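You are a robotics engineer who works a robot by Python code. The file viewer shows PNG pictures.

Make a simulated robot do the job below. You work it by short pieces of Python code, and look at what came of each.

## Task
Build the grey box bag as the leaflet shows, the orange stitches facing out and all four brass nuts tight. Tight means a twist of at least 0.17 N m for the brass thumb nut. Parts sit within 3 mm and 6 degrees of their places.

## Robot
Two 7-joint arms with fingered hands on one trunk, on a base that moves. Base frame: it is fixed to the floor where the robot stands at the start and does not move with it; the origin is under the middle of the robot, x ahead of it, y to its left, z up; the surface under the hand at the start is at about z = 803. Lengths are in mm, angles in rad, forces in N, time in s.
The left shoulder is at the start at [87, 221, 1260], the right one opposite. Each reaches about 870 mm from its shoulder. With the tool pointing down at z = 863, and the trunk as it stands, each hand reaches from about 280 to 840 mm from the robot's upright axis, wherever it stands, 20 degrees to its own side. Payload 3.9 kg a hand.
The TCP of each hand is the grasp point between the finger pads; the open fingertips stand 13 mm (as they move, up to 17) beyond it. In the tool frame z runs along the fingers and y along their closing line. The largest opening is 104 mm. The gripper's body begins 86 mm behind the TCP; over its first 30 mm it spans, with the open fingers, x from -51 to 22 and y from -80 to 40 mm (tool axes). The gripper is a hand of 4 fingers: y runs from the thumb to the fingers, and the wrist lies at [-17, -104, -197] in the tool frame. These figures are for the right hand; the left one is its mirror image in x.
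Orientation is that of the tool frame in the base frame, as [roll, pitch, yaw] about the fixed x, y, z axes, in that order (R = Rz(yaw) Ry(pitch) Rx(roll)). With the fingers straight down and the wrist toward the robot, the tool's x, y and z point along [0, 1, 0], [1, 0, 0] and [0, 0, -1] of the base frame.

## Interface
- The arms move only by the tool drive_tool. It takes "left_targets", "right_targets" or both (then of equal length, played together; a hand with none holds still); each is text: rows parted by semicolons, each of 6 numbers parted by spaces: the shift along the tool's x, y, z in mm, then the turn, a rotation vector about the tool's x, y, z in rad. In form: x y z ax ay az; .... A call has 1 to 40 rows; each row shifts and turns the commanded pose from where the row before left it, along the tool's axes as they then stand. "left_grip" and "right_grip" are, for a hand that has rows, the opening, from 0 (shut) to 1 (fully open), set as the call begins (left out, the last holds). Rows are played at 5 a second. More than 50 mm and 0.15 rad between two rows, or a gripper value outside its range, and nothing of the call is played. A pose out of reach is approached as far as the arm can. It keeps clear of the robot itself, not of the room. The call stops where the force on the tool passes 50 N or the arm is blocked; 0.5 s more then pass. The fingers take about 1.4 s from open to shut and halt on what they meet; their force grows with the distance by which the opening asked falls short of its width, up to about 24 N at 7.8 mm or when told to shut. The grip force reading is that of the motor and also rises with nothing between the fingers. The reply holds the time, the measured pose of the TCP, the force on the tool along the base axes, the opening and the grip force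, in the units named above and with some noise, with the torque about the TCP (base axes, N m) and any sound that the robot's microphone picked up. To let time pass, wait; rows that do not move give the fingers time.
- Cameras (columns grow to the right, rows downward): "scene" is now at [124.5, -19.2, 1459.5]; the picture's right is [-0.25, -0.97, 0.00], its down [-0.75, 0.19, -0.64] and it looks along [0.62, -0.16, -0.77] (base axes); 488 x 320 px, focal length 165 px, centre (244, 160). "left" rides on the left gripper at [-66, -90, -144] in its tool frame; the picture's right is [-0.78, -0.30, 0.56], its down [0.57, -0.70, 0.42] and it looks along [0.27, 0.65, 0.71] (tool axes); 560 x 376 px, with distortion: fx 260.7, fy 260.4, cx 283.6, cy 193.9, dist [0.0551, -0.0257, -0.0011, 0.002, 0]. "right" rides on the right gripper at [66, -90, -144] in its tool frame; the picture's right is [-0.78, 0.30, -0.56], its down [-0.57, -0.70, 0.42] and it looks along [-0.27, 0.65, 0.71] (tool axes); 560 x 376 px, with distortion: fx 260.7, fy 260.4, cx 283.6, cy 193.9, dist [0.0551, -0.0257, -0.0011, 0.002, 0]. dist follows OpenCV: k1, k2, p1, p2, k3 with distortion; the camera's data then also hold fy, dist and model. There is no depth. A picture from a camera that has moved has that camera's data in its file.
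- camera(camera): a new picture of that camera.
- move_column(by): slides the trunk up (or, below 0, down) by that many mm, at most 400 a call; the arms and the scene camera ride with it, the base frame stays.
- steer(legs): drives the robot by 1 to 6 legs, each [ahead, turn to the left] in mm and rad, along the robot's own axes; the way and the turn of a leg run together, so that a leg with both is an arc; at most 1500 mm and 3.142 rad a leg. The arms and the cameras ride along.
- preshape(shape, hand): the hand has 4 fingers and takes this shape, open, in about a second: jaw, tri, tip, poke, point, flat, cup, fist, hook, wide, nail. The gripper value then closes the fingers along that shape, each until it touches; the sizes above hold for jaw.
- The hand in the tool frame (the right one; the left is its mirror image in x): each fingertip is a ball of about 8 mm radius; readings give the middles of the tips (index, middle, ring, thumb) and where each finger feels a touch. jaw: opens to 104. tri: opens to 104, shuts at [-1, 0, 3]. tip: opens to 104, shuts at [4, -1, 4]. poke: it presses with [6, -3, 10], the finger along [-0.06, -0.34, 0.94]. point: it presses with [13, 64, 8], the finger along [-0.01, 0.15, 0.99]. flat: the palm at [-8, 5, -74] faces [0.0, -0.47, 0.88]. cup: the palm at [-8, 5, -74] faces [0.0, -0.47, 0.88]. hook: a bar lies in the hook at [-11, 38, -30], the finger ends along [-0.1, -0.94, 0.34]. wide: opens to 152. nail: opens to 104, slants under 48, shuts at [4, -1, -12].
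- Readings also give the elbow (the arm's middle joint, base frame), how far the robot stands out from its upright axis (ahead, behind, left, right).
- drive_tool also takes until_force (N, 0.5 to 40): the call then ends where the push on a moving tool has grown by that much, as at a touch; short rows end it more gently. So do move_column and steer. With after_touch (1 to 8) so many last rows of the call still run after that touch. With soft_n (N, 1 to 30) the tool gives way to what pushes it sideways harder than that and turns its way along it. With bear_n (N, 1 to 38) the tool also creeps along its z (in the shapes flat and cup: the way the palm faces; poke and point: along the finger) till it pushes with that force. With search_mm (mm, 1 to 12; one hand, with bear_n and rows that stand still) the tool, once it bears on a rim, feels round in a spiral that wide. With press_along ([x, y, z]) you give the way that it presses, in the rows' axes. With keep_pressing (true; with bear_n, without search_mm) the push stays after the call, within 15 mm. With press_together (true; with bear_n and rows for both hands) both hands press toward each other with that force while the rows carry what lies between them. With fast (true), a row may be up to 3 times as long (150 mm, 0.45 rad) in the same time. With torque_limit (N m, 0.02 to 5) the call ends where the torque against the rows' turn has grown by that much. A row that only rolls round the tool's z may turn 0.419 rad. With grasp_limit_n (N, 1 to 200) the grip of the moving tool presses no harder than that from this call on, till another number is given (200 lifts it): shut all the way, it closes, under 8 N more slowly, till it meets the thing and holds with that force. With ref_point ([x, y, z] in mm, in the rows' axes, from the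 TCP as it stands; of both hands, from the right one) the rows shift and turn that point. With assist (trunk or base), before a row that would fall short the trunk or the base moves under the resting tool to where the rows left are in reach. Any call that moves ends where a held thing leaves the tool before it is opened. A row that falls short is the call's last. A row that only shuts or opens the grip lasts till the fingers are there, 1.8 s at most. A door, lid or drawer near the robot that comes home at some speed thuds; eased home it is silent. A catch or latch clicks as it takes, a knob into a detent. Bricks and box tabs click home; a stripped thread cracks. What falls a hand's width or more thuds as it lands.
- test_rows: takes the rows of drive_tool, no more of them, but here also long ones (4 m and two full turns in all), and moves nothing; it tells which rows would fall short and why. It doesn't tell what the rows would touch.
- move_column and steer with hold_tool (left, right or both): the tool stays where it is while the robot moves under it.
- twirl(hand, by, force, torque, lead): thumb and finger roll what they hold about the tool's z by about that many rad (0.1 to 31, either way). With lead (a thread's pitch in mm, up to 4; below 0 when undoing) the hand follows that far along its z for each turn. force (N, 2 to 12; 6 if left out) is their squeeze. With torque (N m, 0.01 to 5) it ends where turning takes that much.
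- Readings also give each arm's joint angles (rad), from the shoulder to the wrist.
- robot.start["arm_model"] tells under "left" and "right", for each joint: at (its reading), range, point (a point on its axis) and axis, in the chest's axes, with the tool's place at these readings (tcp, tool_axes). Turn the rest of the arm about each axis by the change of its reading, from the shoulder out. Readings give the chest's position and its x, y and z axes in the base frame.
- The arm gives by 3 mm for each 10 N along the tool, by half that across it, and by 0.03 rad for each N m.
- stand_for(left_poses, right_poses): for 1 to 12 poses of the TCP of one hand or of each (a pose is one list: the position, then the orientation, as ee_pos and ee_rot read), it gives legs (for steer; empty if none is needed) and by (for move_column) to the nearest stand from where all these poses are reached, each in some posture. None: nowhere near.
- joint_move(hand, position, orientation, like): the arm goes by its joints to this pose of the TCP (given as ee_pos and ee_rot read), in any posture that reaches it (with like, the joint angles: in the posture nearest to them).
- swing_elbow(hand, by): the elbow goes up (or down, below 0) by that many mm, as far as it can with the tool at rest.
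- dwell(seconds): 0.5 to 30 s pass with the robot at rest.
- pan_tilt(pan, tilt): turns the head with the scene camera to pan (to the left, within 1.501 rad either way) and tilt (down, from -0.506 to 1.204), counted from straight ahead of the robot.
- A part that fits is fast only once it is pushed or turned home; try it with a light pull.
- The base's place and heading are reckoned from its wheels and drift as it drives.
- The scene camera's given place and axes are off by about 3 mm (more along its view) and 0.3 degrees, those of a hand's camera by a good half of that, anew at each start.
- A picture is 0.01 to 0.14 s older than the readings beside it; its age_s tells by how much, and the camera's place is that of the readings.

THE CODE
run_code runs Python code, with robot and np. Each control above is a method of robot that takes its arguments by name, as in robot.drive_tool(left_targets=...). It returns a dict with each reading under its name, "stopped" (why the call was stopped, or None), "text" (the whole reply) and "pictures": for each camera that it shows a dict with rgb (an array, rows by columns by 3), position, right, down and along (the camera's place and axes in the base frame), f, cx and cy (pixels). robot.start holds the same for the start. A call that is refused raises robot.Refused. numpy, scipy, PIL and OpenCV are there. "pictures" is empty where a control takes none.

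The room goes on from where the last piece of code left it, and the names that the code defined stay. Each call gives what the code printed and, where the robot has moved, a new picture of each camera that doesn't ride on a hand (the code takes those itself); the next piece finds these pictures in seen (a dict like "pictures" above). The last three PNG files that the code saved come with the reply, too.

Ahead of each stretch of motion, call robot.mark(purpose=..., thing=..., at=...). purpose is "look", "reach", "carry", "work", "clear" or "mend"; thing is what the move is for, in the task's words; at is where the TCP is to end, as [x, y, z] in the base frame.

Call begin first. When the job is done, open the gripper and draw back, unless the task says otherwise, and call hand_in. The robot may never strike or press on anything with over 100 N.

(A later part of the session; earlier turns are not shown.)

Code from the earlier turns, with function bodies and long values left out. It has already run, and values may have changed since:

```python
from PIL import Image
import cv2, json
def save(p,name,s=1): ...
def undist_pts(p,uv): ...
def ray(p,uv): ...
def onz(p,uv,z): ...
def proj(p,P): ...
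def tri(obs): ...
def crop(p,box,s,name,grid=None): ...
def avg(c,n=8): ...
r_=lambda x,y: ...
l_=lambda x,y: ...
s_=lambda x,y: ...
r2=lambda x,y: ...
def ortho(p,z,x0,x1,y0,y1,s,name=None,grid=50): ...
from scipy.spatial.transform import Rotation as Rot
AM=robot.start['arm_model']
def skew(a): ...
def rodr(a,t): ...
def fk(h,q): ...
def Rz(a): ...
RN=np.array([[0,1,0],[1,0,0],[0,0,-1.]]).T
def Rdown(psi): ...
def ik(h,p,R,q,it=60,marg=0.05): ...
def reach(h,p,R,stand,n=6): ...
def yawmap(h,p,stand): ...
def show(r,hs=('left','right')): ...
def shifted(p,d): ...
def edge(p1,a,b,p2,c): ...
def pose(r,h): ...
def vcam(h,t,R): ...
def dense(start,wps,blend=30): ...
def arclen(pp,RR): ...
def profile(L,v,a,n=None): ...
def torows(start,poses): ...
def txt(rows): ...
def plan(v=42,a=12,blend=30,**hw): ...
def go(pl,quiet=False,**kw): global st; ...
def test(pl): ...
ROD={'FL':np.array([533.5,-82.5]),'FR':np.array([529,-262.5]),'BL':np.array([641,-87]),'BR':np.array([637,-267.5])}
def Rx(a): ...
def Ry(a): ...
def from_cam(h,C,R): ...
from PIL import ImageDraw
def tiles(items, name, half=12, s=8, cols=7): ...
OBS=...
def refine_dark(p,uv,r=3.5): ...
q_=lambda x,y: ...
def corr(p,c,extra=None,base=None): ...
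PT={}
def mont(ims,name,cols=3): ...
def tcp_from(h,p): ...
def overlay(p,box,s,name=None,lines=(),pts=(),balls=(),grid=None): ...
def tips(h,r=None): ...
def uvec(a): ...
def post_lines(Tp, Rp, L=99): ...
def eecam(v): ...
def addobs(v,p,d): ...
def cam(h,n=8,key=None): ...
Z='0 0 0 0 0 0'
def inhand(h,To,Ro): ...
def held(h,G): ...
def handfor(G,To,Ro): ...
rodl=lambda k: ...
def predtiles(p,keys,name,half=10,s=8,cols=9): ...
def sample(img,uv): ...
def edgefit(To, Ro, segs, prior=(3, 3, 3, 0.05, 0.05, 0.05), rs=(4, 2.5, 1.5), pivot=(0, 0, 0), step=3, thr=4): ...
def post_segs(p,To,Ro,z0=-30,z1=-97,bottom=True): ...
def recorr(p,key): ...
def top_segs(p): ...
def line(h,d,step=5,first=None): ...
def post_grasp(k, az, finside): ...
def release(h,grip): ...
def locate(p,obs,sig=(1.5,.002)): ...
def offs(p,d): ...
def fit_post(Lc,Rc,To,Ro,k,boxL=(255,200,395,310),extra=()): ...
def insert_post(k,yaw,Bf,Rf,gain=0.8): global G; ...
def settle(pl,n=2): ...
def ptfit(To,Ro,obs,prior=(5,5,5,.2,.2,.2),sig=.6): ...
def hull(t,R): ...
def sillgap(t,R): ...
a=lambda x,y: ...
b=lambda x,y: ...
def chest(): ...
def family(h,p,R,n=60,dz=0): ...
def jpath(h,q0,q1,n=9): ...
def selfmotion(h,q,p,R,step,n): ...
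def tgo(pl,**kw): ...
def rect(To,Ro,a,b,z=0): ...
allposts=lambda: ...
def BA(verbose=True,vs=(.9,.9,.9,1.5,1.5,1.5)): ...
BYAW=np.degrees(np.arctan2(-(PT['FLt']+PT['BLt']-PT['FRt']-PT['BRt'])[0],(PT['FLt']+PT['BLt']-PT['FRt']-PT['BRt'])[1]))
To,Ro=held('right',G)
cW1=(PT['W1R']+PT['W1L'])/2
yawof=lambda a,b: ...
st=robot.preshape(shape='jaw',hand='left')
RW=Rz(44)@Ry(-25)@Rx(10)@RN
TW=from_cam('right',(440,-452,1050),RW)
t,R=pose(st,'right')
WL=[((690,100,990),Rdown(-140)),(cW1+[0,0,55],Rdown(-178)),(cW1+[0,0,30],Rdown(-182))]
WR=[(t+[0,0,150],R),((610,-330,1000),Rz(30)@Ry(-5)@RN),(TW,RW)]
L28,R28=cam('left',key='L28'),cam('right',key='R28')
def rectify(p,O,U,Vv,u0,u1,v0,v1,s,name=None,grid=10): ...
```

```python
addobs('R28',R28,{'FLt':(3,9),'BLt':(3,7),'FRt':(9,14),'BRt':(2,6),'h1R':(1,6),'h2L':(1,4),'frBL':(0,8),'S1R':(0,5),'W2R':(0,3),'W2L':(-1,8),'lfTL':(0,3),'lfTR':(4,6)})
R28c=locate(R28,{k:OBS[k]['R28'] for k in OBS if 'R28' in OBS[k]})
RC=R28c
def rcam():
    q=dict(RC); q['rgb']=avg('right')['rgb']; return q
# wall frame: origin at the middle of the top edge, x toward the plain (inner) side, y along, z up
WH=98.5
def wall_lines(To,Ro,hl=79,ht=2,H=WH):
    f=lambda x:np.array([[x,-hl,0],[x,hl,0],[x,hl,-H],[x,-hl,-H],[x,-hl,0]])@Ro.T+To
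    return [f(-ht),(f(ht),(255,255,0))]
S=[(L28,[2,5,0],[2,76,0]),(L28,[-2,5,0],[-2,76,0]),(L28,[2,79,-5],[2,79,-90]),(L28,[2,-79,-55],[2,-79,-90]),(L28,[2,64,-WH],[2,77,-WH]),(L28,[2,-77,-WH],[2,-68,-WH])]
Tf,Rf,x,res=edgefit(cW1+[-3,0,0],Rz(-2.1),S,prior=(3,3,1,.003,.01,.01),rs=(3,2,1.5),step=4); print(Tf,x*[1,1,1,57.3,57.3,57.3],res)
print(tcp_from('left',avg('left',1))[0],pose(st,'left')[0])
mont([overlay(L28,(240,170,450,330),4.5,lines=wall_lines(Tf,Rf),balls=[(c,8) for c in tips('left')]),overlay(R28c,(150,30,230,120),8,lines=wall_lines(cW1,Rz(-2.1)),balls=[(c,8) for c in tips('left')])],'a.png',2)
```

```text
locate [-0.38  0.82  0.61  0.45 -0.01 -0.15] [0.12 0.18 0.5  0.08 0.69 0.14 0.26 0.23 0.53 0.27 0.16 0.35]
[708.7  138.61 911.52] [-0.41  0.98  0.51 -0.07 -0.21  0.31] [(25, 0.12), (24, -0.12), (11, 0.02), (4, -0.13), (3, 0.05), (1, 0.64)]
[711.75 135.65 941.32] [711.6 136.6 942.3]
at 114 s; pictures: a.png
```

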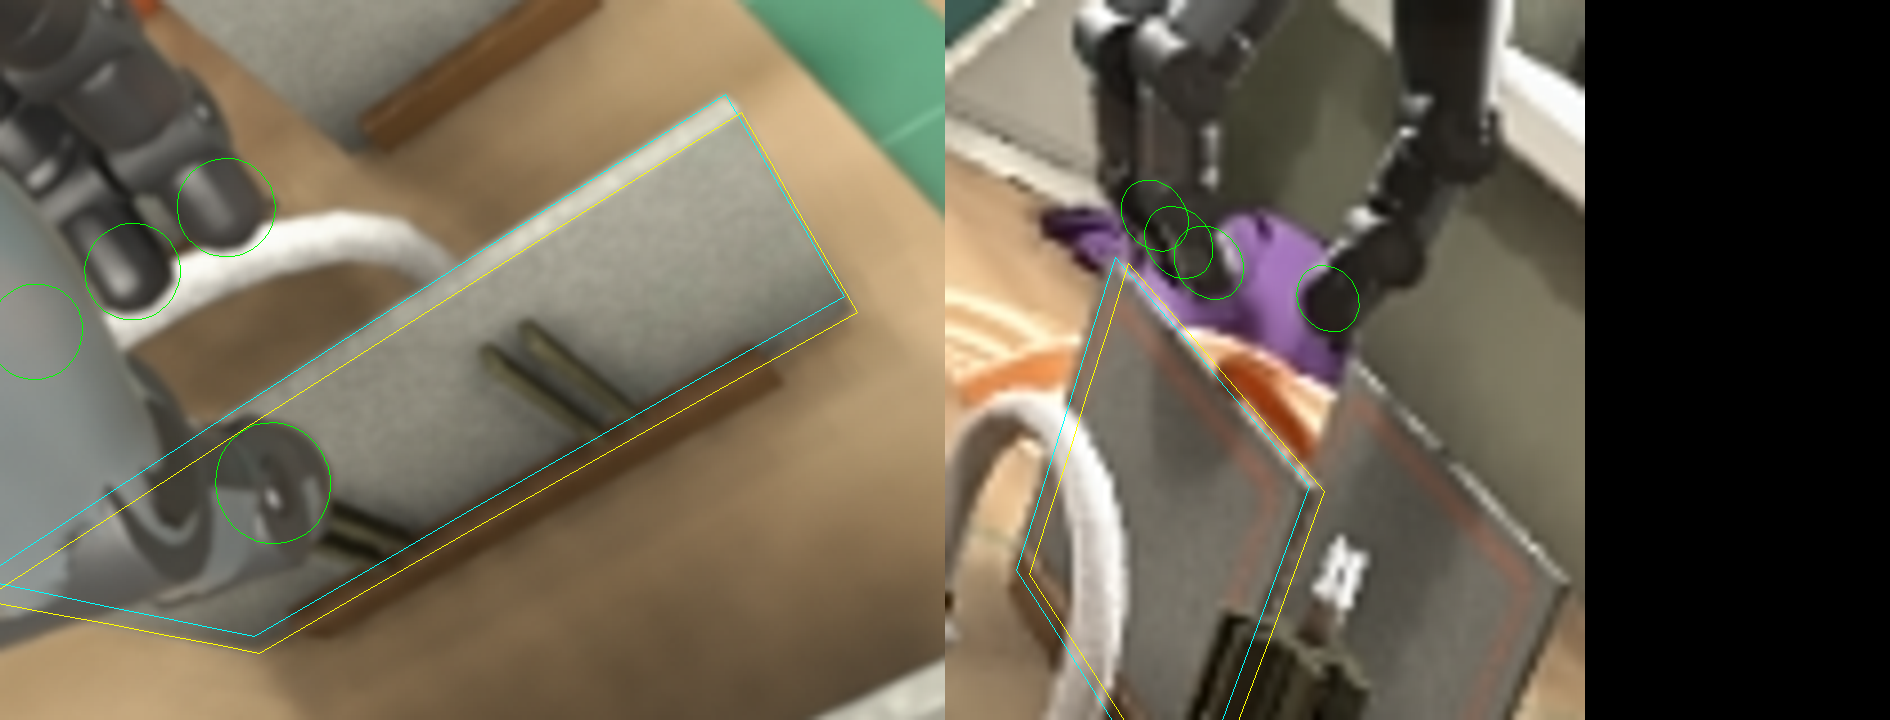

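```python
Rg=Rdown(-181.9); tg=np.array([708.5,138.5,902])
tgo(plan(left=[(tg+[0,0,24],Rg),(tg,Rg)],v=20,a=10,blend=5))
go({'left_targets':Z},left_grip=0,grasp_limit_n=12)
print(st['left_fingertips'])
L29,R29=cam('left'),rcam()
mont([overlay(L29,(240,130,490,376),3.6,lines=wall_lines(Tf,Rf)),overlay(R29,(150,30,230,120),8,lines=wall_lines(cW1,Rz(-2.1)))],'a.png',2)
```

```text
t 115.7 stopped None
left [709.  136.9 900.4] [-3.136, 0.005, -1.603] F [ 0.  -0.3 -0.3] M [0.01, 0.01, 0.0] w 28.0 g 0.1
left joints allow a turn about the tool's z of: [5.236, -5.585]
t 117.2 stopped None
left [708.9 136.9 900.5] [-3.136, 0.005, -1.605] F [ 0.7 -0.4  0.3] M [-0.06, -0.01, -0.09] w 0.0 g 12.2
left joints allow a turn about the tool's z of: [5.236, -5.585]
left_mean force [0.03, 0.08, 0.04]
left_touch [[-7.2, 0.9, 4.5], [11.1, 1.1, 3.8], [30.3, 0.9, 0.8], [-0.8, -3.2, 3.0]]
[[-7.0, 7.3, 3.9], [10.6, 8.3, 4.1], [29.9, 5.8, 0.9], [-0.3, -9.7, 3.3]]
at 117 s; pictures: scene, a.png
```

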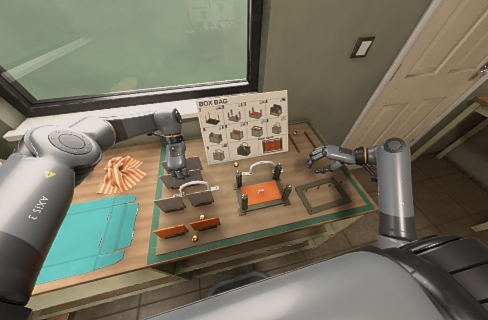

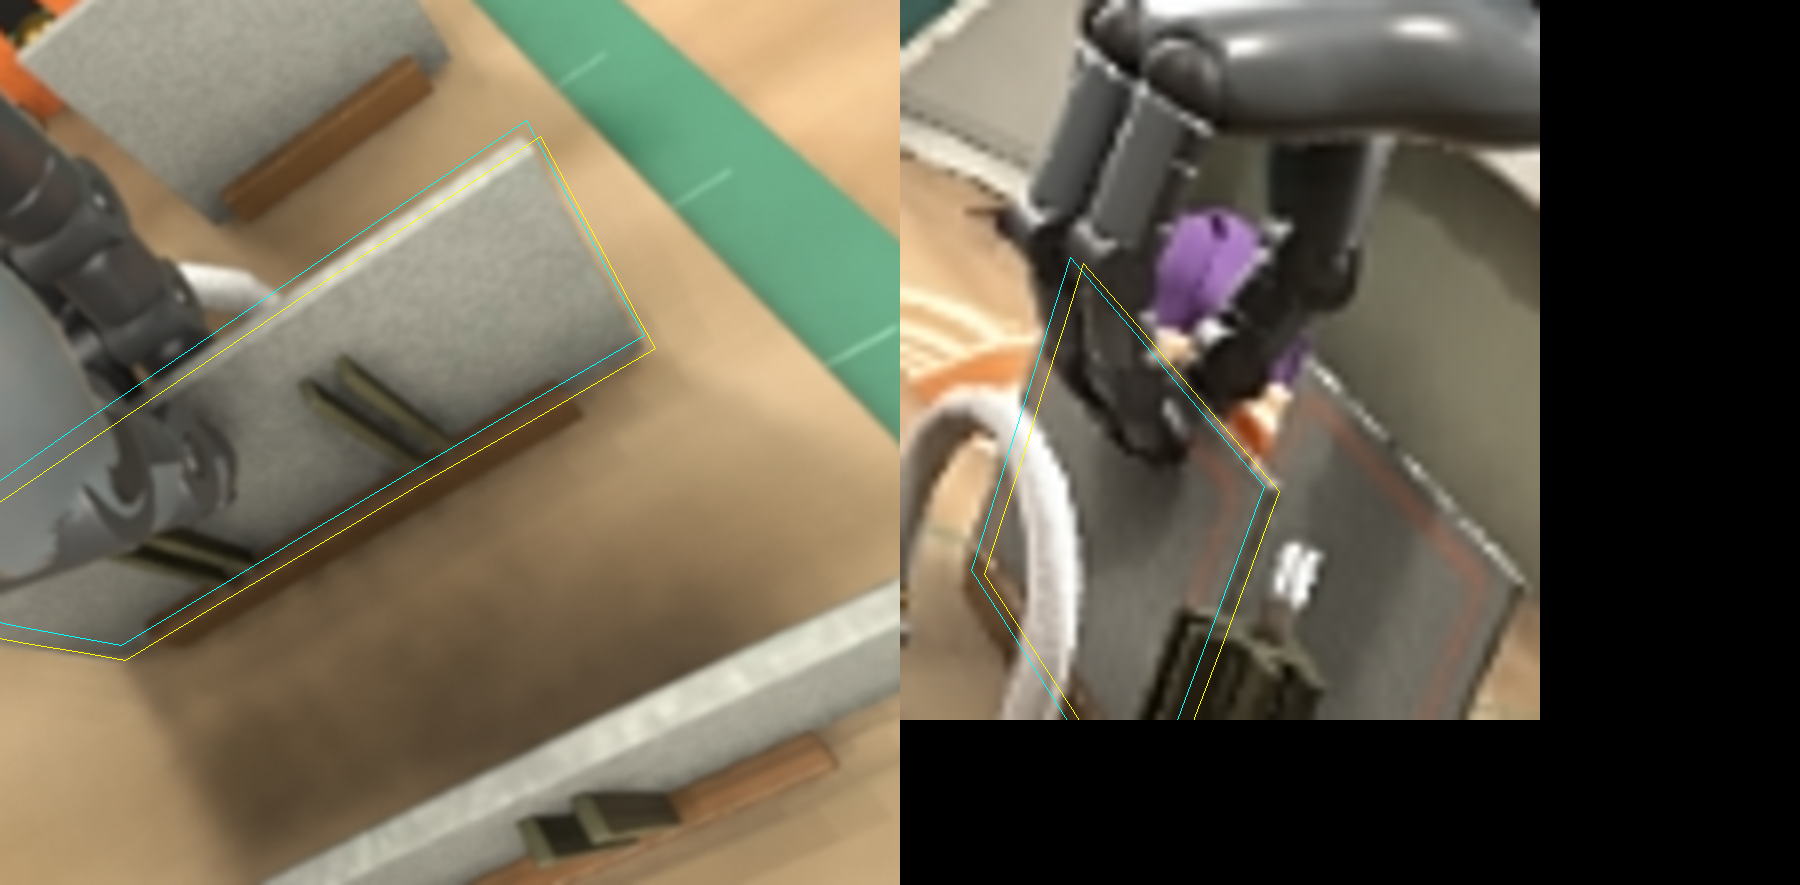

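```python
S=[(L29,[2,20,0],[2,76,0]),(L29,[-2,20,0],[-2,76,0]),(L29,[2,79,-5],[2,79,-90]),(L29,[2,-79,-70],[2,-79,-90]),(L29,[2,64,-WH],[2,77,-WH]),(L29,[2,-77,-WH],[2,-68,-WH])]
T1,R1_,x,res=edgefit(Tf+[1.5,-1,0],Rf,S,prior=(2,2,1,.01,.03,.01),rs=(2.5,2,1.5),step=4); print(T1,Rot.from_matrix(R1_).as_euler('xyz',degrees=True),res)
G=inhand('left',T1,R1_); print(G[0])
cB=(PT['BLt']+PT['BRt'])/2; cF=(PT['FLt']+PT['FRt'])/2
tg=handfor(G,np.r_[cB[:2],932+WH],Rz(BYAW+180)); t,R=pose(st,'left'); print(tg[0])
W=[(t+[0,0,60],R),(t+[-10,-10,140],Rdown(-172)),((680,0,1062),Rdown(-95)),(tg[0]+[0,10,42],Rz(-10)@tg[1]),(tg[0]+[0,0,30],tg[1]),tg]
pl=settle(plan(left=W,blend=20,v=42,a=8),3); test(pl)
robot.mark(purpose='carry',thing='long wall',at=tg[0].tolist())
tgo(pl,grasp_limit_n=16)
print(st['left_joint angles'],st['left_elbow'])
L30,R30=cam('left',key='L30'),rcam()
To,Ro=held('left',G)
overlay(L30,(200,120,500,376),5,'a.png',lines=wall_lines(To,Ro)+allposts(),pts=[PT[k+'t'] for k in ROD])
overlay(R30,(160,0,330,210),6,'b.png',lines=wall_lines(To,Ro)+allposts())
```

```text
[709.53 136.92 909.75] [-0.1   0.75 -1.56] [(23, 0.17), (23, -0.16), (13, 0.02), (3, 0.11), (4, -0.1), (1, 0.35)]
[-0.09 -0.68 -9.25]
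[ 637.93 -175.37 1021.24]
35 rows: left hand would fall short: row 26 (row 26: the arm would meet the robot's body; short by 5.0 mm and 0.035 rad; another posture of the arm reaches the last pose; with assist the robot looks for a place from which the rows are in reach)
left fingertips at the last pose, as now bent (base frame): [[645.0, -182.0, 1018.0], [646.0, -164.0, 1018.0], [645.0, -145.0, 1021.0], [628.0, -174.0, 1019.0]]
NOT MOVED: left hand would fall short: row 26 (row 26: the arm would meet the robot's body; short by 5.0 mm and 0.035 rad; another posture of the arm reaches the last pose; with assist the robot looks for a place from which the rows are in reach)
left fingertips at the last pose, as now bent (base frame): [[645.0, -182.0, 1018.0], [646.0, -164.0, 1018.0], [645.0, -145.0, 1021.0], [628.0, -174.0, 1019.0]]
Traceback (most recent call last):
  File "code73", line 10, in <module>
    tgo(pl,grasp_limit_n=16)
    ~~~^^^^^^^^^^^^^^^^^^^^^
  File "code56", line 6, in tgo
    if not tx.startswith('every row is in reach'): print('NOT MOVED:',tx); raise RuntimeError('rows fall short')
                                                                           ^^^^^^^^^^^^^^^^^^^^^^^^^^^^^^^^^^^^^
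RuntimeError: rows fall short
at 117 s; pictures: scene
```

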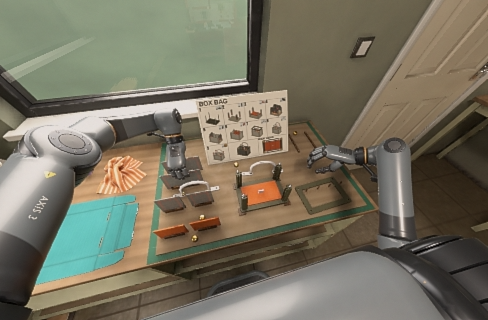

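```python
cands={
'a':[(t+[0,0,60],R),(t+[-10,-10,135],Rdown(-172)),((690,0,1050),Rdown(-80)),(tg[0]+[15,10,26],Rz(-5)@tg[1]),(tg[0]+[0,0,22],tg[1]),tg],
'b':[(t+[0,0,60],R),(t+[0,-5,135],Rdown(-165)),((710,60,1050),Rdown(-50)),(tg[0]+[25,40,26],tg[1]),(tg[0]+[0,0,22],tg[1]),tg],
'c':[(t+[0,0,60],R),(t+[-10,-10,135],Rdown(-172)),((670,-80,1050),Rdown(-95)),(tg[0]+[5,0,26],Rz(-25)@tg[1]),(tg[0]+[0,0,22],tg[1]),tg]}
for k,W in cands.items():
    print(k); test(plan(left=W,blend=20,v=42,a=8))
    print(robot.test_rows(**plan(left=W+[(tg[0]-[0,0,108],tg[1])],blend=20,v=45,a=10))['text'][:200])
```

```text
a
32 rows: left hand would fall short: row 27 (row 27: the arm would meet the robot's body; short by 17.0 mm and 0.122 rad; another posture of the arm reaches the last pose; with assist the robot looks for a place from which the rows are in reach)
left fingertips at the last pose, as now bent (base frame): [[645.0, -182.0, 1018.0], [646.0, -164.0, 1018.0], [645.0, -145.0, 1020.0], [628.0, -174.0, 1019.0]]
left hand would fall short: row 25 (row 25: the arm would meet the robot's body; short by 15.0 mm and 0.122 rad; another posture of the arm reaches the last pose; with assist the robot looks for a pla
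b
32 rows: left hand would fall short: row 25, 26, 27, 28, 29 (row 25: joint 3, 7 at its end (1 is at the shoulder); short by 29.0 mm and 0.14 rad; another posture of the arm reaches the last pose; with assist the robot looks for a place from which the rows are in reach)
left fingertips at the last pose, as now bent (base frame): [[645.0, -182.0, 1018.0], [646.0, -164.0, 1018.0], [645.0, -145.0, 1021.0], [628.0, -174.0, 1019.0]]
left hand would fall short: row 23, 24, 25, 26, 27 (row 23: joint 3, 7 at its end (1 is at the shoulder); short by 21.0 mm and 0.105 rad; another posture of the arm reaches the last pose; with assist 
c
32 rows: left hand would fall short: row 25 (row 25: the arm would meet the robot's body; short by 6.0 mm and 0.07 rad; another posture of the arm reaches the last pose; with assist the robot looks for a place from which the rows are in reach)
left fingertips at the last pose, as now bent (base frame): [[645.0, -182.0, 1017.0], [647.0, -164.0, 1017.0], [645.0, -145.0, 1020.0], [628.0, -174.0, 1019.0]]
left hand would fall short: row 23 (row 23: the arm would meet the robot's body; short by 4.0 mm and 0.052 rad; another posture of the arm reaches the last pose; with assist the robot looks for a plac
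at 117 s; pictures: scene
```

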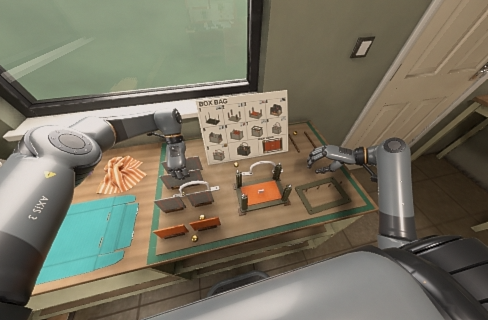

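```python
import itertools
def okrows(pl): 
    tx=robot.test_rows(**pl)['text']; return tx.startswith('every row is in reach'),tx
good=[]
for mx,my,mz,mpsi,epsi,v in itertools.product((600,680,760),(-120,0),(1050,),(-110,-70),(-30,-8),(40,)):
    W=[(t+[0,0,60],R),(t+[-5,-10,138],Rdown(-172)),((mx,my,mz),Rdown(mpsi)),(tg[0]+[5,5,30],Rz(epsi)@tg[1]),(tg[0]+[0,0,24],tg[1]),tg]
    pl=plan(left=W,blend=20,v=v,a=8); ok,tx=okrows(pl)
    print(mx,my,mz,mpsi,epsi,len(pl['left_targets'].split(';')),tx[:110].replace('left hand would fall short:','').replace('\n',' '))
    if ok: good.append(W)
```

```text
600 -120 1050 -110 -30 33  row 26 (row 26: the arm would meet the robot's body; short by 5.0 mm and 0.105 rad
600 -120 1050 -110 -8 33 every row is in reach left fingertips at the last pose, as now bent (base frame): [[644.0, -181.0, 1017.0], [6
600 -120 1050 -70 -30 33  row 26 (row 26: the arm would meet the robot's body; short by 8.0 mm and 0.087 rad
600 -120 1050 -70 -8 33  row 27 (row 27: the arm would meet the robot's body; short by 6.0 mm and 0.105 rad
600 0 1050 -110 -30 33  row 26 (row 26: the arm would meet the robot's body; short by 9.0 mm and 0.07 rad;
600 0 1050 -110 -8 33  row 27 (row 27: the arm would meet the robot's body; short by 5.0 mm and 0.052 rad
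600 0 1050 -70 -30 33  row 26 (row 26: the arm would meet the robot's body; short by 10.0 mm and 0.035 ra
600 0 1050 -70 -8 33  row 28 (row 28: the arm would meet the robot's body; short by 18.0 mm and 0.105 ra
680 -120 1050 -110 -30 33  row 26 (row 26: the arm would meet the robot's body; short by 5.0 mm and 0.105 rad
680 -120 1050 -110 -8 33  row 26, 27, 28, 29, 30, 31, 32, 33 (row 26: the arm would meet the robot's body; s
680 -120 1050 -70 -30 33  row 26 (row 26: the arm would meet the robot's body; short by 9.0 mm and 0.087 rad
680 -120 1050 -70 -8 33 every row is in reach left fingertips at the last pose, as now bent (base frame): [[644.0, -182.0, 1019.0], [6
680 0 1050 -110 -30 33  row 26 (row 26: the arm would meet the robot's body; short by 10.0 mm and 0.07 rad
680 0 1050 -110 -8 33  row 27 (row 27: the arm would meet the robot's body; short by 7.0 mm and 0.07 rad;
680 0 1050 -70 -30 33  row 26, 27, 28, 29, 30, 31, 32, 33 (row 26: the arm would meet the robot's body; s
680 0 1050 -70 -8 33  row 28 (row 28: the arm would meet the robot's body; short by 10.0 mm and 0.052 ra
760 -120 1050 -110 -30 33  row 26, 27, 28, 29, 30, 31, 32, 33 (row 26: the arm would meet the robot's body; s
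760 -120 1050 -110 -8 33  row 26, 27, 28, 29, 30, 31, 32, 33 (row 26: the arm would meet the robot's body; s
760 -120 1050 -70 -30 33  row 26, 27, 28, 29, 30, 31, 32, 33 (row 26: the arm would meet the robot's body; s
760 -120 1050 -70 -8 33  row 26, 27, 28, 29, 30, 31, 32, 33 (row 26: the arm would meet the robot's body; s
760 0 1050 -110 -30 33  row 26, 27, 28, 29, 30, 31, 32, 33 (row 26: the arm would meet the robot's body; s
760 0 1050 -110 -8 33  row 27, 28, 29, 30, 31, 32, 33 (row 27: the arm would meet the robot's body; short
760 0 1050 -70 -30 33  row 26, 27, 28, 29, 30, 31, 32, 33 (row 26: the arm would meet the robot's body; s
760 0 1050 -70 -8 33  row 27, 28, 29, 30, 31, 32, 33 (row 27: joint 3, 7 at its end (1 is at the shoulde
at 117 s; pictures: scene
```

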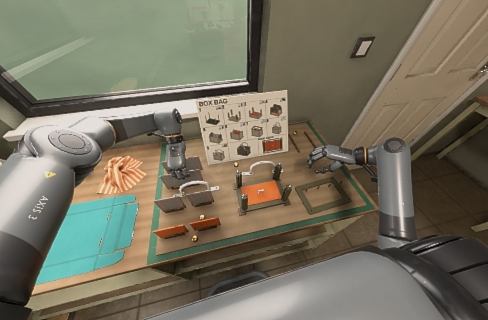

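```python
r=robot.test_rows(**plan(left=good[0],blend=20,v=40,a=8)); print(r.keys())
def follow(h,W,q,blend=20,k=0.08):
    pp,RR=dense(pose(st,h),W,blend); m=AM[h]; q=np.array(q,float); out=[]; mid=m['rng'].mean(1); hw=(m['rng'][:,1]-m['rng'][:,0])/2
    for i in range(0,len(pp),5):
        p=pp[i]-chest(); R=RR[i].as_matrix()
        for _ in range(3):
            t_,Rc,pts,axs=fk(h,q); J=np.vstack([np.cross(axs,t_-pts).T/300,axs.T]); e=np.r_[(p-t_)/300,Rot.from_matrix(R@Rc.T).as_rotvec()]
            Jp=J.T@np.linalg.inv(J@J.T+1e-4*np.eye(6)); q=q+Jp@e-k*(np.eye(7)-Jp@J)@(((q-mid)/hw)**3/hw)
        out.append((pp[i],Rot.from_matrix(R@RN.T).as_euler('xyz',degrees=True)[2],q.copy(),fk(h,q)[2][3]+chest()))
    return out
for W in good:
    for p,psi,q,e in follow('left',W,st['left_joint angles'])[::18]: print(p.round(),round(psi),q,e.round())
    print()
for mg,q,e in family('left',tg[0],tg[1],n=80)[::3]: print('  ',round(mg,2),q,e.round())
```

```text
dict_keys(['stopped', 'text', 'every row is in reach', 'left fingertips at the last pose, as now bent (base frame)', 'pictures'])
[709. 137. 900.] 178 [ 1.52  0.44 -2.2   0.66 -0.61  1.67  0.22] [ 525.  242. 1241.]
[707. 133. 990.] -178 [ 1.58  0.61 -1.92  0.82 -0.78  1.79  0.41] [ 521.  277. 1282.]
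[ 692.   99. 1040.] -165 [ 1.6   0.7  -1.77  0.96 -0.74  1.76  0.74] [ 515.  296. 1298.]
[ 666.   37. 1043.] -149 [ 1.57  0.72 -1.67  1.14 -0.7   1.56  1.11] [ 513.  304. 1293.]
[ 640.  -25. 1046.] -134 [ 1.55  0.72 -1.6   1.3  -0.71  1.31  1.47] [ 513.  306. 1289.]
[ 614.  -86. 1048.] -118 [ 1.56  0.69 -1.57  1.43 -0.78  1.06  1.83] [ 515.  296. 1292.]
[ 603. -124. 1050.] -103 [ 1.62  0.68 -1.6   1.52 -0.86  0.84  2.19] [ 516.  288. 1306.]
[ 610. -131. 1050.] -87 [ 1.72  0.7  -1.69  1.58 -0.94  0.66  2.53] [ 512.  287. 1333.]
[ 616. -139. 1050.] -72 [ 1.91  0.67 -1.88  1.64 -0.98  0.47  2.91] [ 502.  265. 1380.]
[ 623. -147. 1051.] -56 [ 2.23  0.53 -2.19  1.68 -0.79  0.25  3.2 ] [ 470.  205. 1448.]
[ 630. -155. 1051.] -41 [ 2.51  0.3  -2.45  1.79 -0.08  0.05  3.02] [ 417.  127. 1490.]
[ 636. -163. 1051.] -26 [ 2.7   0.08 -2.49  1.89  0.76 -0.03  2.65] [ 365.   63. 1495.]
[ 642. -171. 1050.] -10 [ 2.99 -0.3  -2.6   1.83  1.14  0.23  2.87] [ 278.  -25. 1450.]

[709. 137. 900.] 178 [ 1.52  0.44 -2.2   0.66 -0.61  1.67  0.22] [ 525.  242. 1241.]
[707. 133. 990.] -178 [ 1.58  0.61 -1.92  0.82 -0.78  1.79  0.41] [ 521.  277. 1282.]
[ 702.  110. 1039.] -165 [ 1.6   0.68 -1.78  0.9  -0.74  1.79  0.7 ] [ 516.  293. 1295.]
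[ 699.   72. 1041.] -149 [ 1.55  0.7  -1.69  0.97 -0.7   1.65  1.  ] [ 514.  301. 1287.]
[ 695.   35. 1043.] -134 [ 1.52  0.73 -1.61  1.08 -0.7   1.46  1.3 ] [ 512.  310. 1281.]
[ 691.   -3. 1045.] -118 [ 1.5   0.75 -1.55  1.19 -0.73  1.26  1.59] [ 509.  318. 1279.]
[ 688.  -40. 1046.] -103 [ 1.5   0.76 -1.53  1.3  -0.81  1.04  1.92] [ 508.  320. 1282.]
[ 684.  -78. 1048.] -87 [ 1.56  0.75 -1.58  1.39 -0.91  0.83  2.29] [ 510.  311. 1297.]
[ 680. -115. 1050.] -72 [ 1.71  0.7  -1.71  1.44 -1.02  0.64  2.73] [ 512.  286. 1331.]
[ 672. -131. 1050.] -56 [ 1.96  0.63 -1.94  1.52 -1.08  0.46  3.23] [ 501.  249. 1390.]
[ 662. -145. 1051.] -41 [ 2.33  0.4  -2.31  1.59 -0.8   0.25  3.56] [ 455.  165. 1463.]
[ 652. -158. 1051.] -26 [ 2.64  0.1  -2.55  1.74  0.12  0.09  3.23] [ 381.   71. 1489.]
[ 643. -170. 1050.] -10 [ 2.94 -0.24 -2.6   1.81  0.9   0.2   3.04] [ 294.  -12. 1461.]

   0.7 [ 1.8   0.35 -1.68  1.81  1.07 -1.28  1.95] [ 520.  181. 1329.]
   0.52 [ 1.53  0.29 -1.26  1.48 -2.24  1.49 -1.68] [ 526.  188. 1256.]
   0.34 [ 2.57  0.04 -2.23  1.82  1.64 -0.54  2.15] [ 391.   52. 1466.]
   0.19 [ 0.77 -0.16 -0.92  1.6  -0.03 -1.82  1.11] [ 416.  126. 1053.]
   0.07 [ 0.62 -0.33 -0.81  1.55 -0.27 -1.78  0.92] [ 374.   92. 1038.]
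   0.06 [ 0.6  -0.34 -0.5   1.67  2.79  1.79 -2.57] [ 375.   96. 1036.]
   0.06 [ 0.61 -0.34 -0.8   1.54 -0.29 -1.78  0.91] [ 370.   88. 1037.]
   0.05 [ 0.6  -0.35 -0.8   1.54 -0.3  -1.77  0.9 ] [ 368.   87. 1037.]
   0.05 [ 0.6  -0.35 -0.8   1.54 -0.3  -1.77  0.9 ] [ 368.   87. 1037.]
   0.05 [ 2.92 -0.33 -2.34  1.7   2.62 -0.25  1.55] [ 290.  -31. 1435.]
at 117 s; pictures: scene
```

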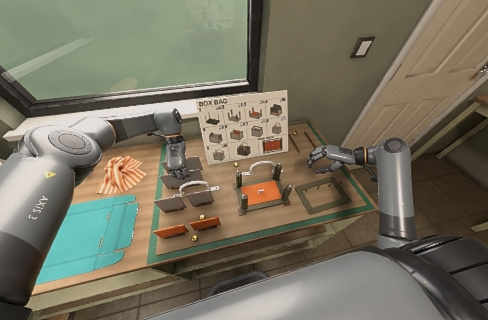

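```python
def wall_corners(t_,R_,G,hl=79,H=WH):
    To=t_+R_@G[0]; Ro=R_@G[1]; return np.array([[0,-hl,0],[0,hl,0],[0,hl,-H],[0,-hl,-H]])@Ro.T+To
q_a=follow('left',[(t+[0,0,60],R),(t+[-10,-10,150],Rdown(-172))],st['left_joint angles'])[-1][2]
q_b,ok=ik('left',tg[0]+[0,0,40]-chest(),tg[1],[1.7,0.35,-1.55,1.81,1.0,-1.3,1.9]); print(q_a,q_b,ok)
for s in np.linspace(0,1,11):
    t_,R_,pts,_=fk('left',q_a+(q_b-q_a)*s); t_=t_+chest(); C=wall_corners(t_,R_,G)
    print(t_.round(),'tilt',round(np.degrees(np.arccos(-R_[2,2]))),'wall zmin',C[:,2].min().round(),'xmax',C[:,0].max().round(),'ymin',C[:,1].min().round(),(pts[3]+chest()).round())
```

```text
[ 1.63  0.71 -1.82  0.93 -0.77  1.84  0.58] [ 1.75  0.38 -1.54  1.83  1.07 -1.4   1.87] True
code77:8: RuntimeWarning: invalid value encountered in arccos
  print(t_.round(),'tilt',round(np.degrees(np.arccos(-R_[2,2]))),'wall zmin',C[:,2].min().round(),'xmax',C[:,0].max().round(),'ymin',C[:,1].min().round(),(pts[3]+chest()).round())
Traceback (most recent call last):
  File "code77", line 8, in <module>
    print(t_.round(),'tilt',round(np.degrees(np.arccos(-R_[2,2]))),'wall zmin',C[:,2].min().round(),'xmax',C[:,0].max().round(),'ymin',C[:,1].min().round(),(pts[3]+chest()).round())
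                            ~~~~~^^^^^^^^^^^^^^^^^^^^^^^^^^^^^^^^^
ValueError: cannot convert float NaN to integer
at 117 s; pictures: none, as the robot has not moved
```

```python
for h in AM:
    U,_,Vt=np.linalg.svd(AM[h]['R0']); AM[h]['R0']=U@Vt
def simj(h,qa,qb,G,**k):
    for s in np.linspace(0,1,11):
        t_,R_,pts,_=fk(h,qa+(qb-qa)*s); t_=t_+chest(); C=wall_corners(t_,R_,G,**k)
        print(t_.round(),'tilt',round(np.degrees(np.arccos(np.clip(-R_[2,2],-1,1)))),'wall zmin',C[:,2].min().round(),'xmax',C[:,0].max().round(),'ymin',C[:,1].min().round(),(pts[3]+chest()).round())
simj('left',q_a,q_b,G)
print()
q_m=follow('left',[(t+[0,0,60],R),(t+[-10,-10,150],Rdown(-172)),((640,-40,1060),Rdown(-90))],st['left_joint angles'])[-1][2]; print(q_m)
simj('left',q_m,q_b,G)
```

```text
[ 699.  127. 1050.] tilt 0 wall zmin 960.0 xmax 711.0 ymin 48.0 [ 513.  297. 1307.]
[ 713.   26. 1050.] tilt 14 wall zmin 945.0 xmax 749.0 ymin -66.0 [ 516.  287. 1308.]
[ 722.  -69. 1072.] tilt 26 wall zmin 958.0 xmax 782.0 ymin -161.0 [ 518.  276. 1310.]
[ 729. -147. 1106.] tilt 33 wall zmin 990.0 xmax 811.0 ymin -228.0 [ 520.  266. 1312.]
[ 737. -204. 1139.] tilt 37 wall zmin 1029.0 xmax 835.0 ymin -265.0 [ 521.  256. 1313.]
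[ 744. -241. 1162.] tilt 38 wall zmin 1063.0 xmax 850.0 ymin -294.0 [ 522.  245. 1315.]
[ 748. -259. 1166.] tilt 35 wall zmin 1081.0 xmax 850.0 ymin -332.0 [ 523.  235. 1316.]
[ 742. -261. 1151.] tilt 29 wall zmin 1070.0 xmax 828.0 ymin -347.0 [ 523.  224. 1318.]
[ 722. -247. 1122.] tilt 21 wall zmin 1026.0 xmax 782.0 ymin -340.0 [ 523.  214. 1319.]
[ 686. -219. 1088.] tilt 11 wall zmin 990.0 xmax 717.0 ymin -309.0 [ 523.  204. 1321.]
[ 638. -175. 1061.] tilt 1 wall zmin 972.0 xmax 640.0 ymin -254.0 [ 522.  193. 1322.]

[ 1.56  0.94 -1.57  1.63 -0.92  0.82  2.29]
[ 640.  -39. 1060.] tilt 0 wall zmin 970.0 xmax 720.0 ymin -41.0 [ 487.  358. 1310.]
[ 638. -111. 1102.] tilt 14 wall zmin 1015.0 xmax 717.0 ymin -139.0 [ 495.  343. 1311.]
[ 642. -167. 1146.] tilt 26 wall zmin 1062.0 xmax 721.0 ymin -220.0 [ 502.  327. 1312.]
[ 654. -208. 1184.] tilt 35 wall zmin 1100.0 xmax 732.0 ymin -282.0 [ 508.  312. 1314.]
[ 671. -235. 1208.] tilt 41 wall zmin 1122.0 xmax 748.0 ymin -325.0 [ 513.  295. 1315.]
[ 689. -250. 1215.] tilt 43 wall zmin 1123.0 xmax 763.0 ymin -352.0 [ 517.  279. 1316.]
[ 703. -255. 1203.] tilt 41 wall zmin 1104.0 xmax 769.0 ymin -364.0 [ 520.  262. 1318.]
[ 708. -250. 1175.] tilt 35 wall zmin 1070.0 xmax 762.0 ymin -361.0 [ 522.  245. 1319.]
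[ 699. -235. 1137.] tilt 26 wall zmin 1029.0 xmax 737.0 ymin -342.0 [ 523.  228. 1320.]
[ 675. -210. 1096.] tilt 14 wall zmin 993.0 xmax 695.0 ymin -306.0 [ 523.  210. 1321.]
[ 638. -175. 1061.] tilt 1 wall zmin 972.0 xmax 640.0 ymin -254.0 [ 522.  193. 1322.]
at 117 s; pictures: none, as the robot has not moved
```

```python
robot.mark(purpose='carry',thing='long wall',at=tg[0].tolist())
tgo(plan(left=[(t+[0,0,60],R),(t+[-15,-15,172],Rdown(-168))],blend=20,v=42,a=10),grasp_limit_n=16)
qa=np.array(st['left_joint angles']); print(qa)
q_b,ok=ik('left',tg[0]+[0,0,45]-chest(),tg[1],[1.7,0.35,-1.55,1.81,1.0,-1.3,1.9]); print(q_b,ok)
simj('left',qa,q_b,G)
```

```text
t 119.3 stopped None
left [ 693.5  121.8 1074.5] [-3.14, 0.0, -1.362] F [ 0.1  0.  -1.6] M [0.01, -0.02, 0.01] w 0.4 g 15.9
left joints allow a turn about the tool's z of: [3.84, -2.269]
left_touch [[-7.5, 1.9, 3.8], [10.7, 0.3, 3.5], [29.4, -1.7, -0.5], [-0.2, -2.5, 3.4]]
[ 1.81  0.72 -2.09  1.02 -0.51  1.75  0.58]
[ 1.76  0.38 -1.54  1.83  1.08 -1.41  1.86] True
[ 693.  121. 1075.] tilt 0 wall zmin 985.0 xmax 710.0 ymin 43.0 [ 506.  291. 1351.]
[ 708.   26. 1068.] tilt 13 wall zmin 964.0 xmax 750.0 ymin -62.0 [ 509.  281. 1349.]
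[ 720.  -63. 1080.] tilt 23 wall zmin 967.0 xmax 785.0 ymin -148.0 [ 512.  271. 1347.]
[ 730. -136. 1102.] tilt 29 wall zmin 987.0 xmax 816.0 ymin -209.0 [ 514.  261. 1344.]
[ 740. -191. 1125.] tilt 33 wall zmin 1015.0 xmax 840.0 ymin -243.0 [ 516.  251. 1341.]
[ 747. -227. 1141.] tilt 33 wall zmin 1040.0 xmax 852.0 ymin -275.0 [ 518.  242. 1339.]
[ 749. -244. 1143.] tilt 30 wall zmin 1055.0 xmax 849.0 ymin -313.0 [ 519.  232. 1336.]
[ 741. -247. 1131.] tilt 25 wall zmin 1048.0 xmax 824.0 ymin -329.0 [ 520.  222. 1333.]
[ 720. -235. 1109.] tilt 18 wall zmin 1015.0 xmax 778.0 ymin -325.0 [ 521.  213. 1330.]
[ 684. -211. 1085.] tilt 9 wall zmin 988.0 xmax 714.0 ymin -300.0 [ 521.  203. 1327.]
[ 638. -175. 1066.] tilt 1 wall zmin 977.0 xmax 640.0 ymin -254.0 [ 521.  194. 1325.]
at 119 s; pictures: scene
```

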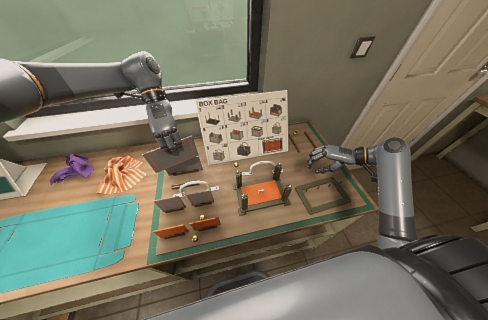

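```python
L30=cam('left'); To,Ro=held('left',G)
overlay(L30,(200,120,500,376),5,'a.png',lines=wall_lines(To,Ro),grid=10)
```

```text
at 119 s; pictures: a.png
```

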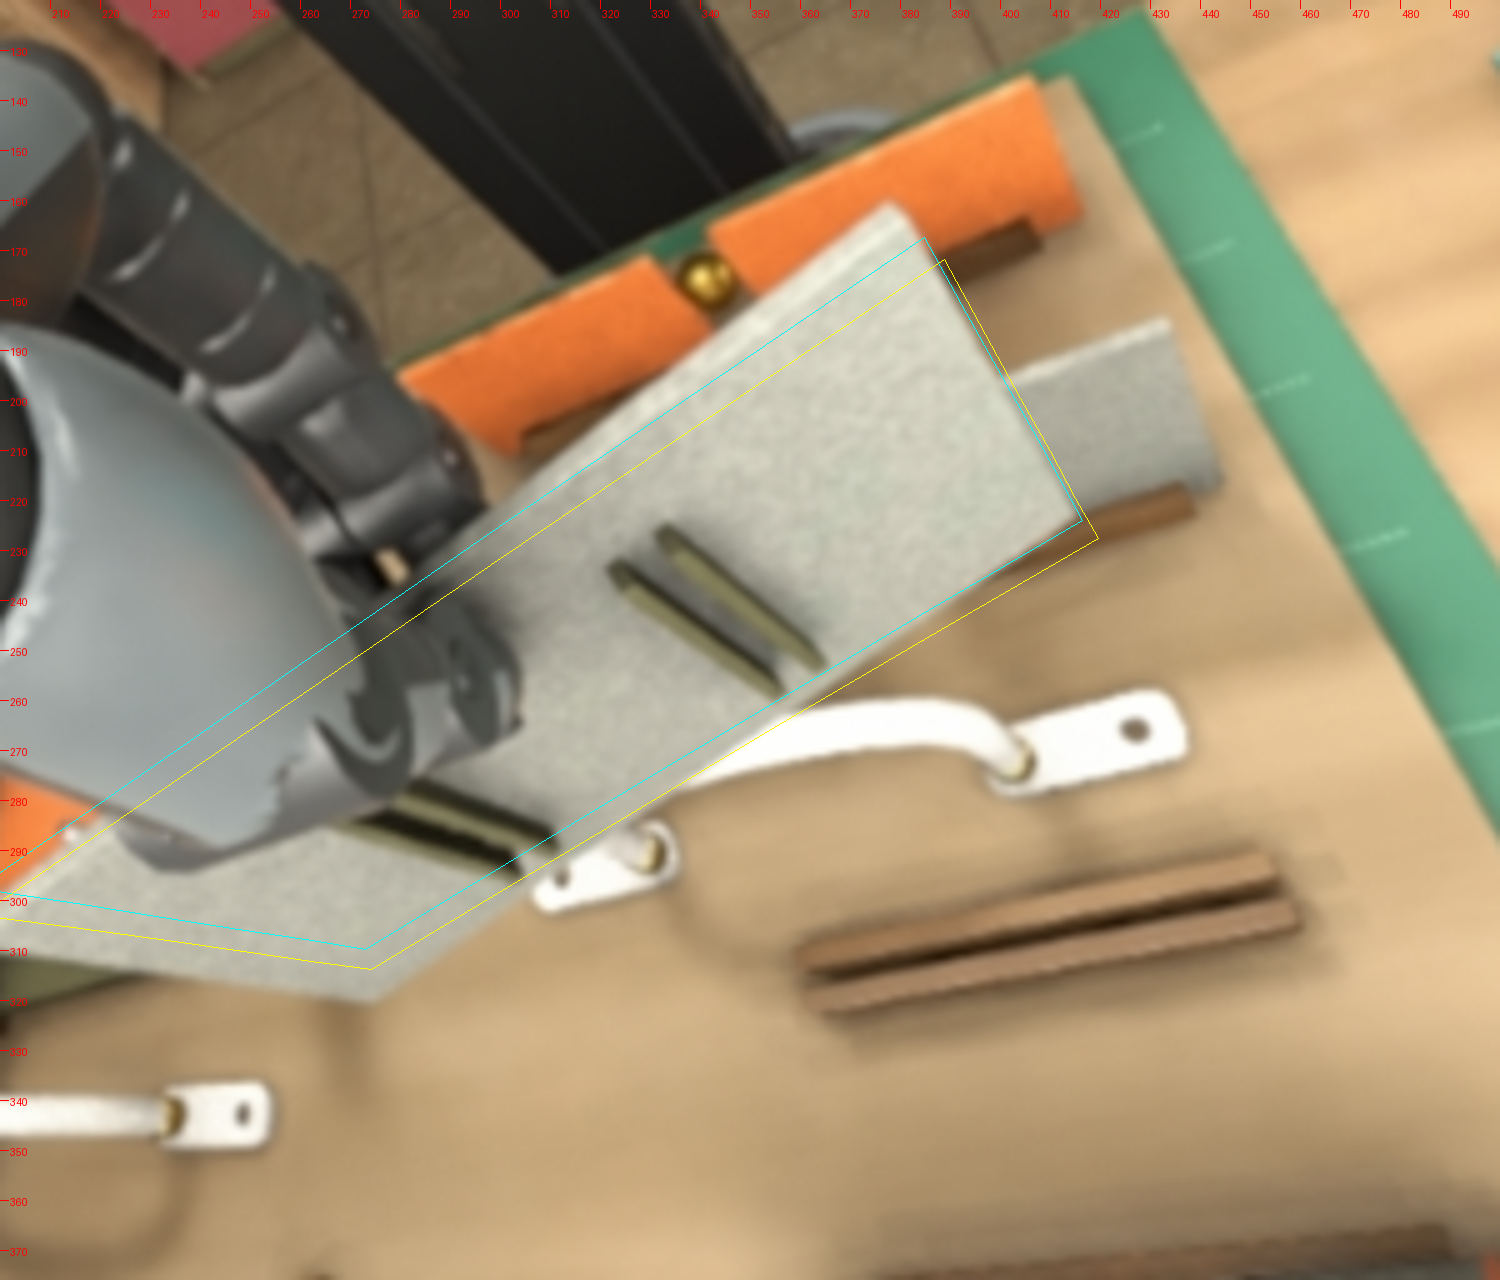

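```python
a=lambda x,y:(200+x/5,120+y/5)
T1,R1_=ptfit(To,Ro,[(L30,(-2,79,0),a(890,201)),(L30,(2,79,0),a(908,221)),(L30,(2,79,-WH),a(1082,517)),(L30,(2,-79,-WH),a(375,1002)),(L30,(2,-70,0),a(15,915))][:4],prior=(1,1,1,.05,.05,.2))
def lsegs(p): return [(p,[2,20,0],[2,76,0]),(p,[-2,20,0],[-2,76,0]),(p,[2,79,-5],[2,79,-90]),(p,[2,-79,-25],[2,-79,-92]),(p,[2,-76,-WH],[2,76,-WH])]
T1,R1_,x,res=edgefit(T1,R1_,lsegs(L30),prior=(1,1,1,.02,.03,.02),rs=(2.2,1.5,1.5),step=4); print(res)
G=inhand('left',T1,R1_); print(G[0],Rot.from_matrix(G[1]).as_euler('xyz',degrees=True))
overlay(L30,(180,140,450,340),4,'c.png',lines=wall_lines(T1,R1_))
tg=handfor(G,np.r_[cB[:2],932+WH],Rz(BYAW+180)); print(tg[0],Rot.from_matrix(tg[1]@RN.T).as_euler('xyz',degrees=True))
q_b,ok=ik('left',tg[0]+[0,0,45]-chest(),tg[1],[1.7,0.35,-1.55,1.81,1.0,-1.3,1.9]); print(q_b,ok)
st=robot.joint_move(hand='left',position=(tg[0]+[0,0,45]).tolist(),orientation=Rot.from_matrix(tg[1]).as_euler('xyz').tolist(),like=q_b.tolist())
show(st,['left']); print(st['left_joint angles'],st['left_touch'])
L31,R31=cam('left',key='L31'),rcam()
To,Ro=held('left',G)
overlay(L31,(180,120,500,376),4.5,'a.png',lines=wall_lines(To,Ro)+allposts(),pts=[PT[k+'t'] for k in ROD])
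overlay(R31,(160,0,330,210),6,'b.png',lines=wall_lines(To,Ro)+allposts())
```

```text
ptfit [-0.74 -0.34  1.45  0.32 -1.11  3.78] [0.2  0.36 0.36 0.48]
[(21, 0.03), (23, -0.0), (14, 0.02), (12, -0.04), (38, -0.0)]
[  0.06  -0.06 -10.9 ] [179.35  -0.22 -94.44]
[ 637.43 -175.56 1019.6 ] [-0.67  0.17 -6.48]
[ 1.75  0.41 -1.55  1.86  1.04 -1.36  1.82] True
Traceback (most recent call last):
  File "code81", line 10, in <module>
    st=robot.joint_move(hand='left',position=(tg[0]+[0,0,45]).tolist(),orientation=Rot.from_matrix(tg[1]).as_euler('xyz').tolist(),like=q_b.tolist())
Refused: it found no way there; nothing moved
at 119 s; pictures: scene, c.png
```

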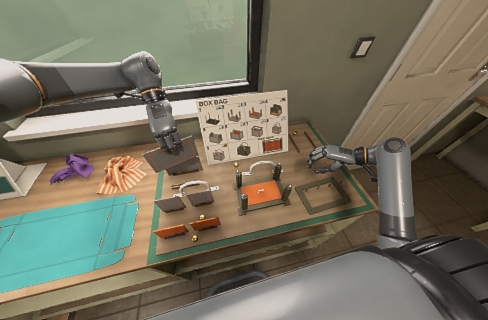

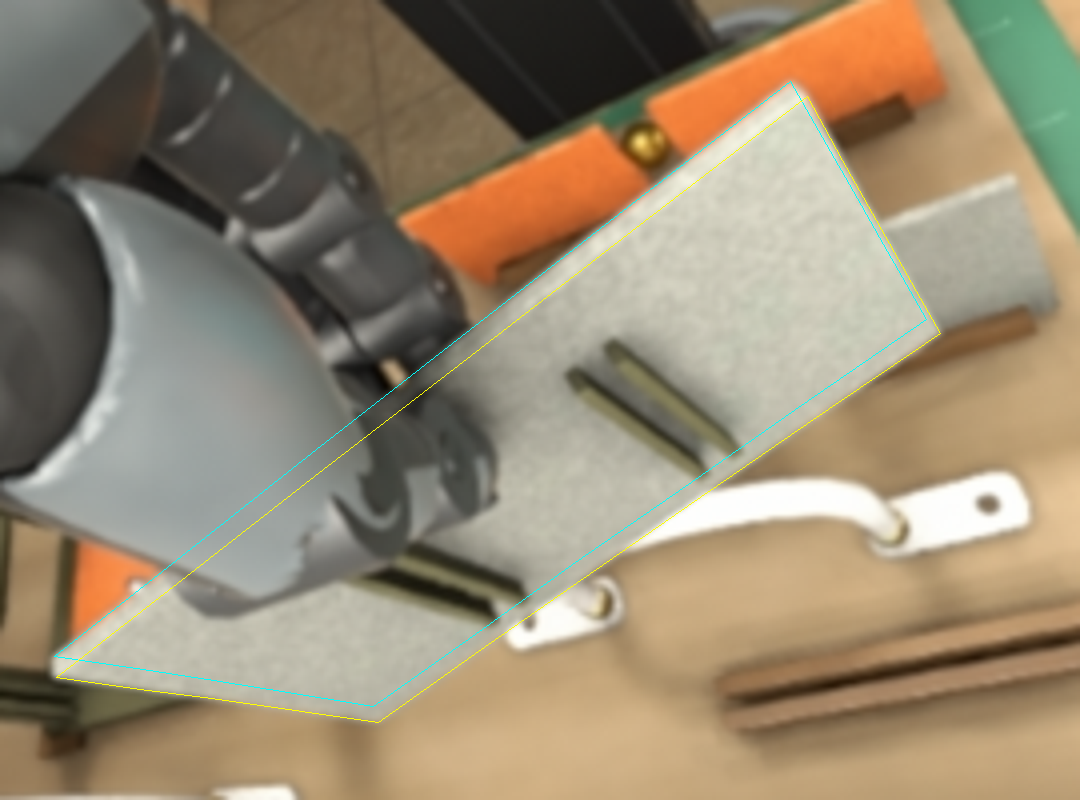

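```python
t,R=pose(st,'left'); qa=np.array(st['left_joint angles']); te=tg[0]+[0,0,45]
def tipped(gain,bulge):
    W=[]
    for s in np.linspace(0,1,11)[1:]:
        t_,R_,_,_=fk('left',qa+(q_b-qa)*s); t_=t_+chest()
        z=R_[:,2]; ax=np.cross([0,0,-1],z); ang=np.arcsin(min(1,np.linalg.norm(ax))); ax/=np.linalg.norm(ax)+1e-9
        R2_=Rot.from_rotvec(ax*ang*(gain-1)).as_matrix()@R_
        lin=t+(te-t)*np.sin(s*np.pi/2)**1.0
        W.append((lin+(t_-lin)*bulge+[0,0,25*np.sin(s*np.pi)*(1-bulge)],R2_))
    W[-1]=(te,tg[1]); return W+[tg]
for gain,bulge in ((1,1),(1,0.5),(1.15,0.5),(1,0.2),(1.2,0.2)):
    W=tipped(gain,bulge); pl=plan(left=W,blend=15,v=42,a=8); ok,tx=okrows(pl)
    F=follow('left',W,qa,blend=15)
    print(gain,bulge,len(pl['left_targets'].split(';')),tx[:130].replace('\n',' '),F[-1][2],'minq6',min(abs(f[2][5]) for f in F).round(2),'max dq',np.abs(np.diff([f[2] for f in F],axis=0)).max().round(2),'zmin',min(wall_corners(p,R_,G)[:,2].min() for p,R_ in W[:-1]).round())
```

```text
1 1 31 every row is in reach left fingertips at the last pose, as now bent (base frame): [[644.0, -182.0, 1015.0], [646.0, -164.0, 1015.0 [ 1.63  0.37 -1.57  1.83  0.92 -1.37  1.83] minq6 0.0 max dq 0.04 zmin 964.0
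1 0.5 31 every row is in reach left fingertips at the last pose, as now bent (base frame): [[644.0, -182.0, 1015.0], [646.0, -164.0, 1015.0 [ 1.59  0.36 -1.53  1.82  0.89 -1.41  1.8 ] minq6 0.01 max dq 0.03 zmin 970.0
1.15 0.5 31 every row is in reach left fingertips at the last pose, as now bent (base frame): [[644.0, -182.0, 1014.0], [646.0, -164.0, 1015.0 [ 1.54  0.35 -1.5   1.82  0.85 -1.44  1.78] minq6 0.0 max dq 0.03 zmin 968.0
1 0.2 31 every row is in reach left fingertips at the last pose, as now bent (base frame): [[644.0, -182.0, 1015.0], [646.0, -164.0, 1015.0 [ 1.57  0.36 -1.52  1.82  0.87 -1.42  1.8 ] minq6 0.0 max dq 0.03 zmin 973.0
1.2 0.2 31 every row is in reach left fingertips at the last pose, as now bent (base frame): [[644.0, -182.0, 1015.0], [646.0, -164.0, 1015.0 [ 1.51  0.35 -1.48  1.82  0.83 -1.46  1.76] minq6 0.0 max dq 0.02 zmin 970.0
at 119 s; pictures: scene
```

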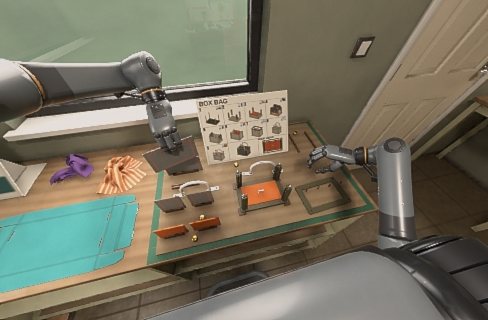

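```python
W=tipped(1.1,0.2)[:-1]+[(tg[0]+[0,0,17],tg[1])]
tgo(settle(plan(left=W,blend=15,v=42,a=8),3))
print(st['left_joint angles'],st['left_elbow'])
L31,R31=cam('left',key='L31'),rcam()
To,Ro=held('left',G)
overlay(L31,(180,120,500,376),4.5,'a.png',lines=wall_lines(To,Ro)+allposts(),pts=[PT[k+'t'] for k in ROD])
overlay(R31,(160,0,330,210),6,'b.png',lines=wall_lines(To,Ro)+allposts())
predtiles(L31,['FLt','BLt','FRt','BRt','h1R','h2L','h2R','S1R','W2R','W2L','lfTL','lfTR'],'c.png',half=12,cols=7)
```

```text
t 126.4 stopped None
left [ 638.5 -173.  1036.2] [-3.137, 0.013, 1.459] F [-0.8  0.2 -0.3] M [0.01, -0.01, 0.02] w 0.0 g 16.3
left joints allow a turn about the tool's z of: [2.793, -1.396]
left_mean force [0.2, -0.17, -0.27]
left_touch [[-8.1, 2.3, 4.3], [11.7, 2.0, 2.6], [29.1, 0.0, 0.2], [0.0, -2.5, 2.8]]
[1.653, 0.386, -1.555, 1.843, 0.944, -1.375, 1.824] [525.3, 203.2, 1295.4]
at 126 s; pictures: scene, a.png, b.png, c.png
```

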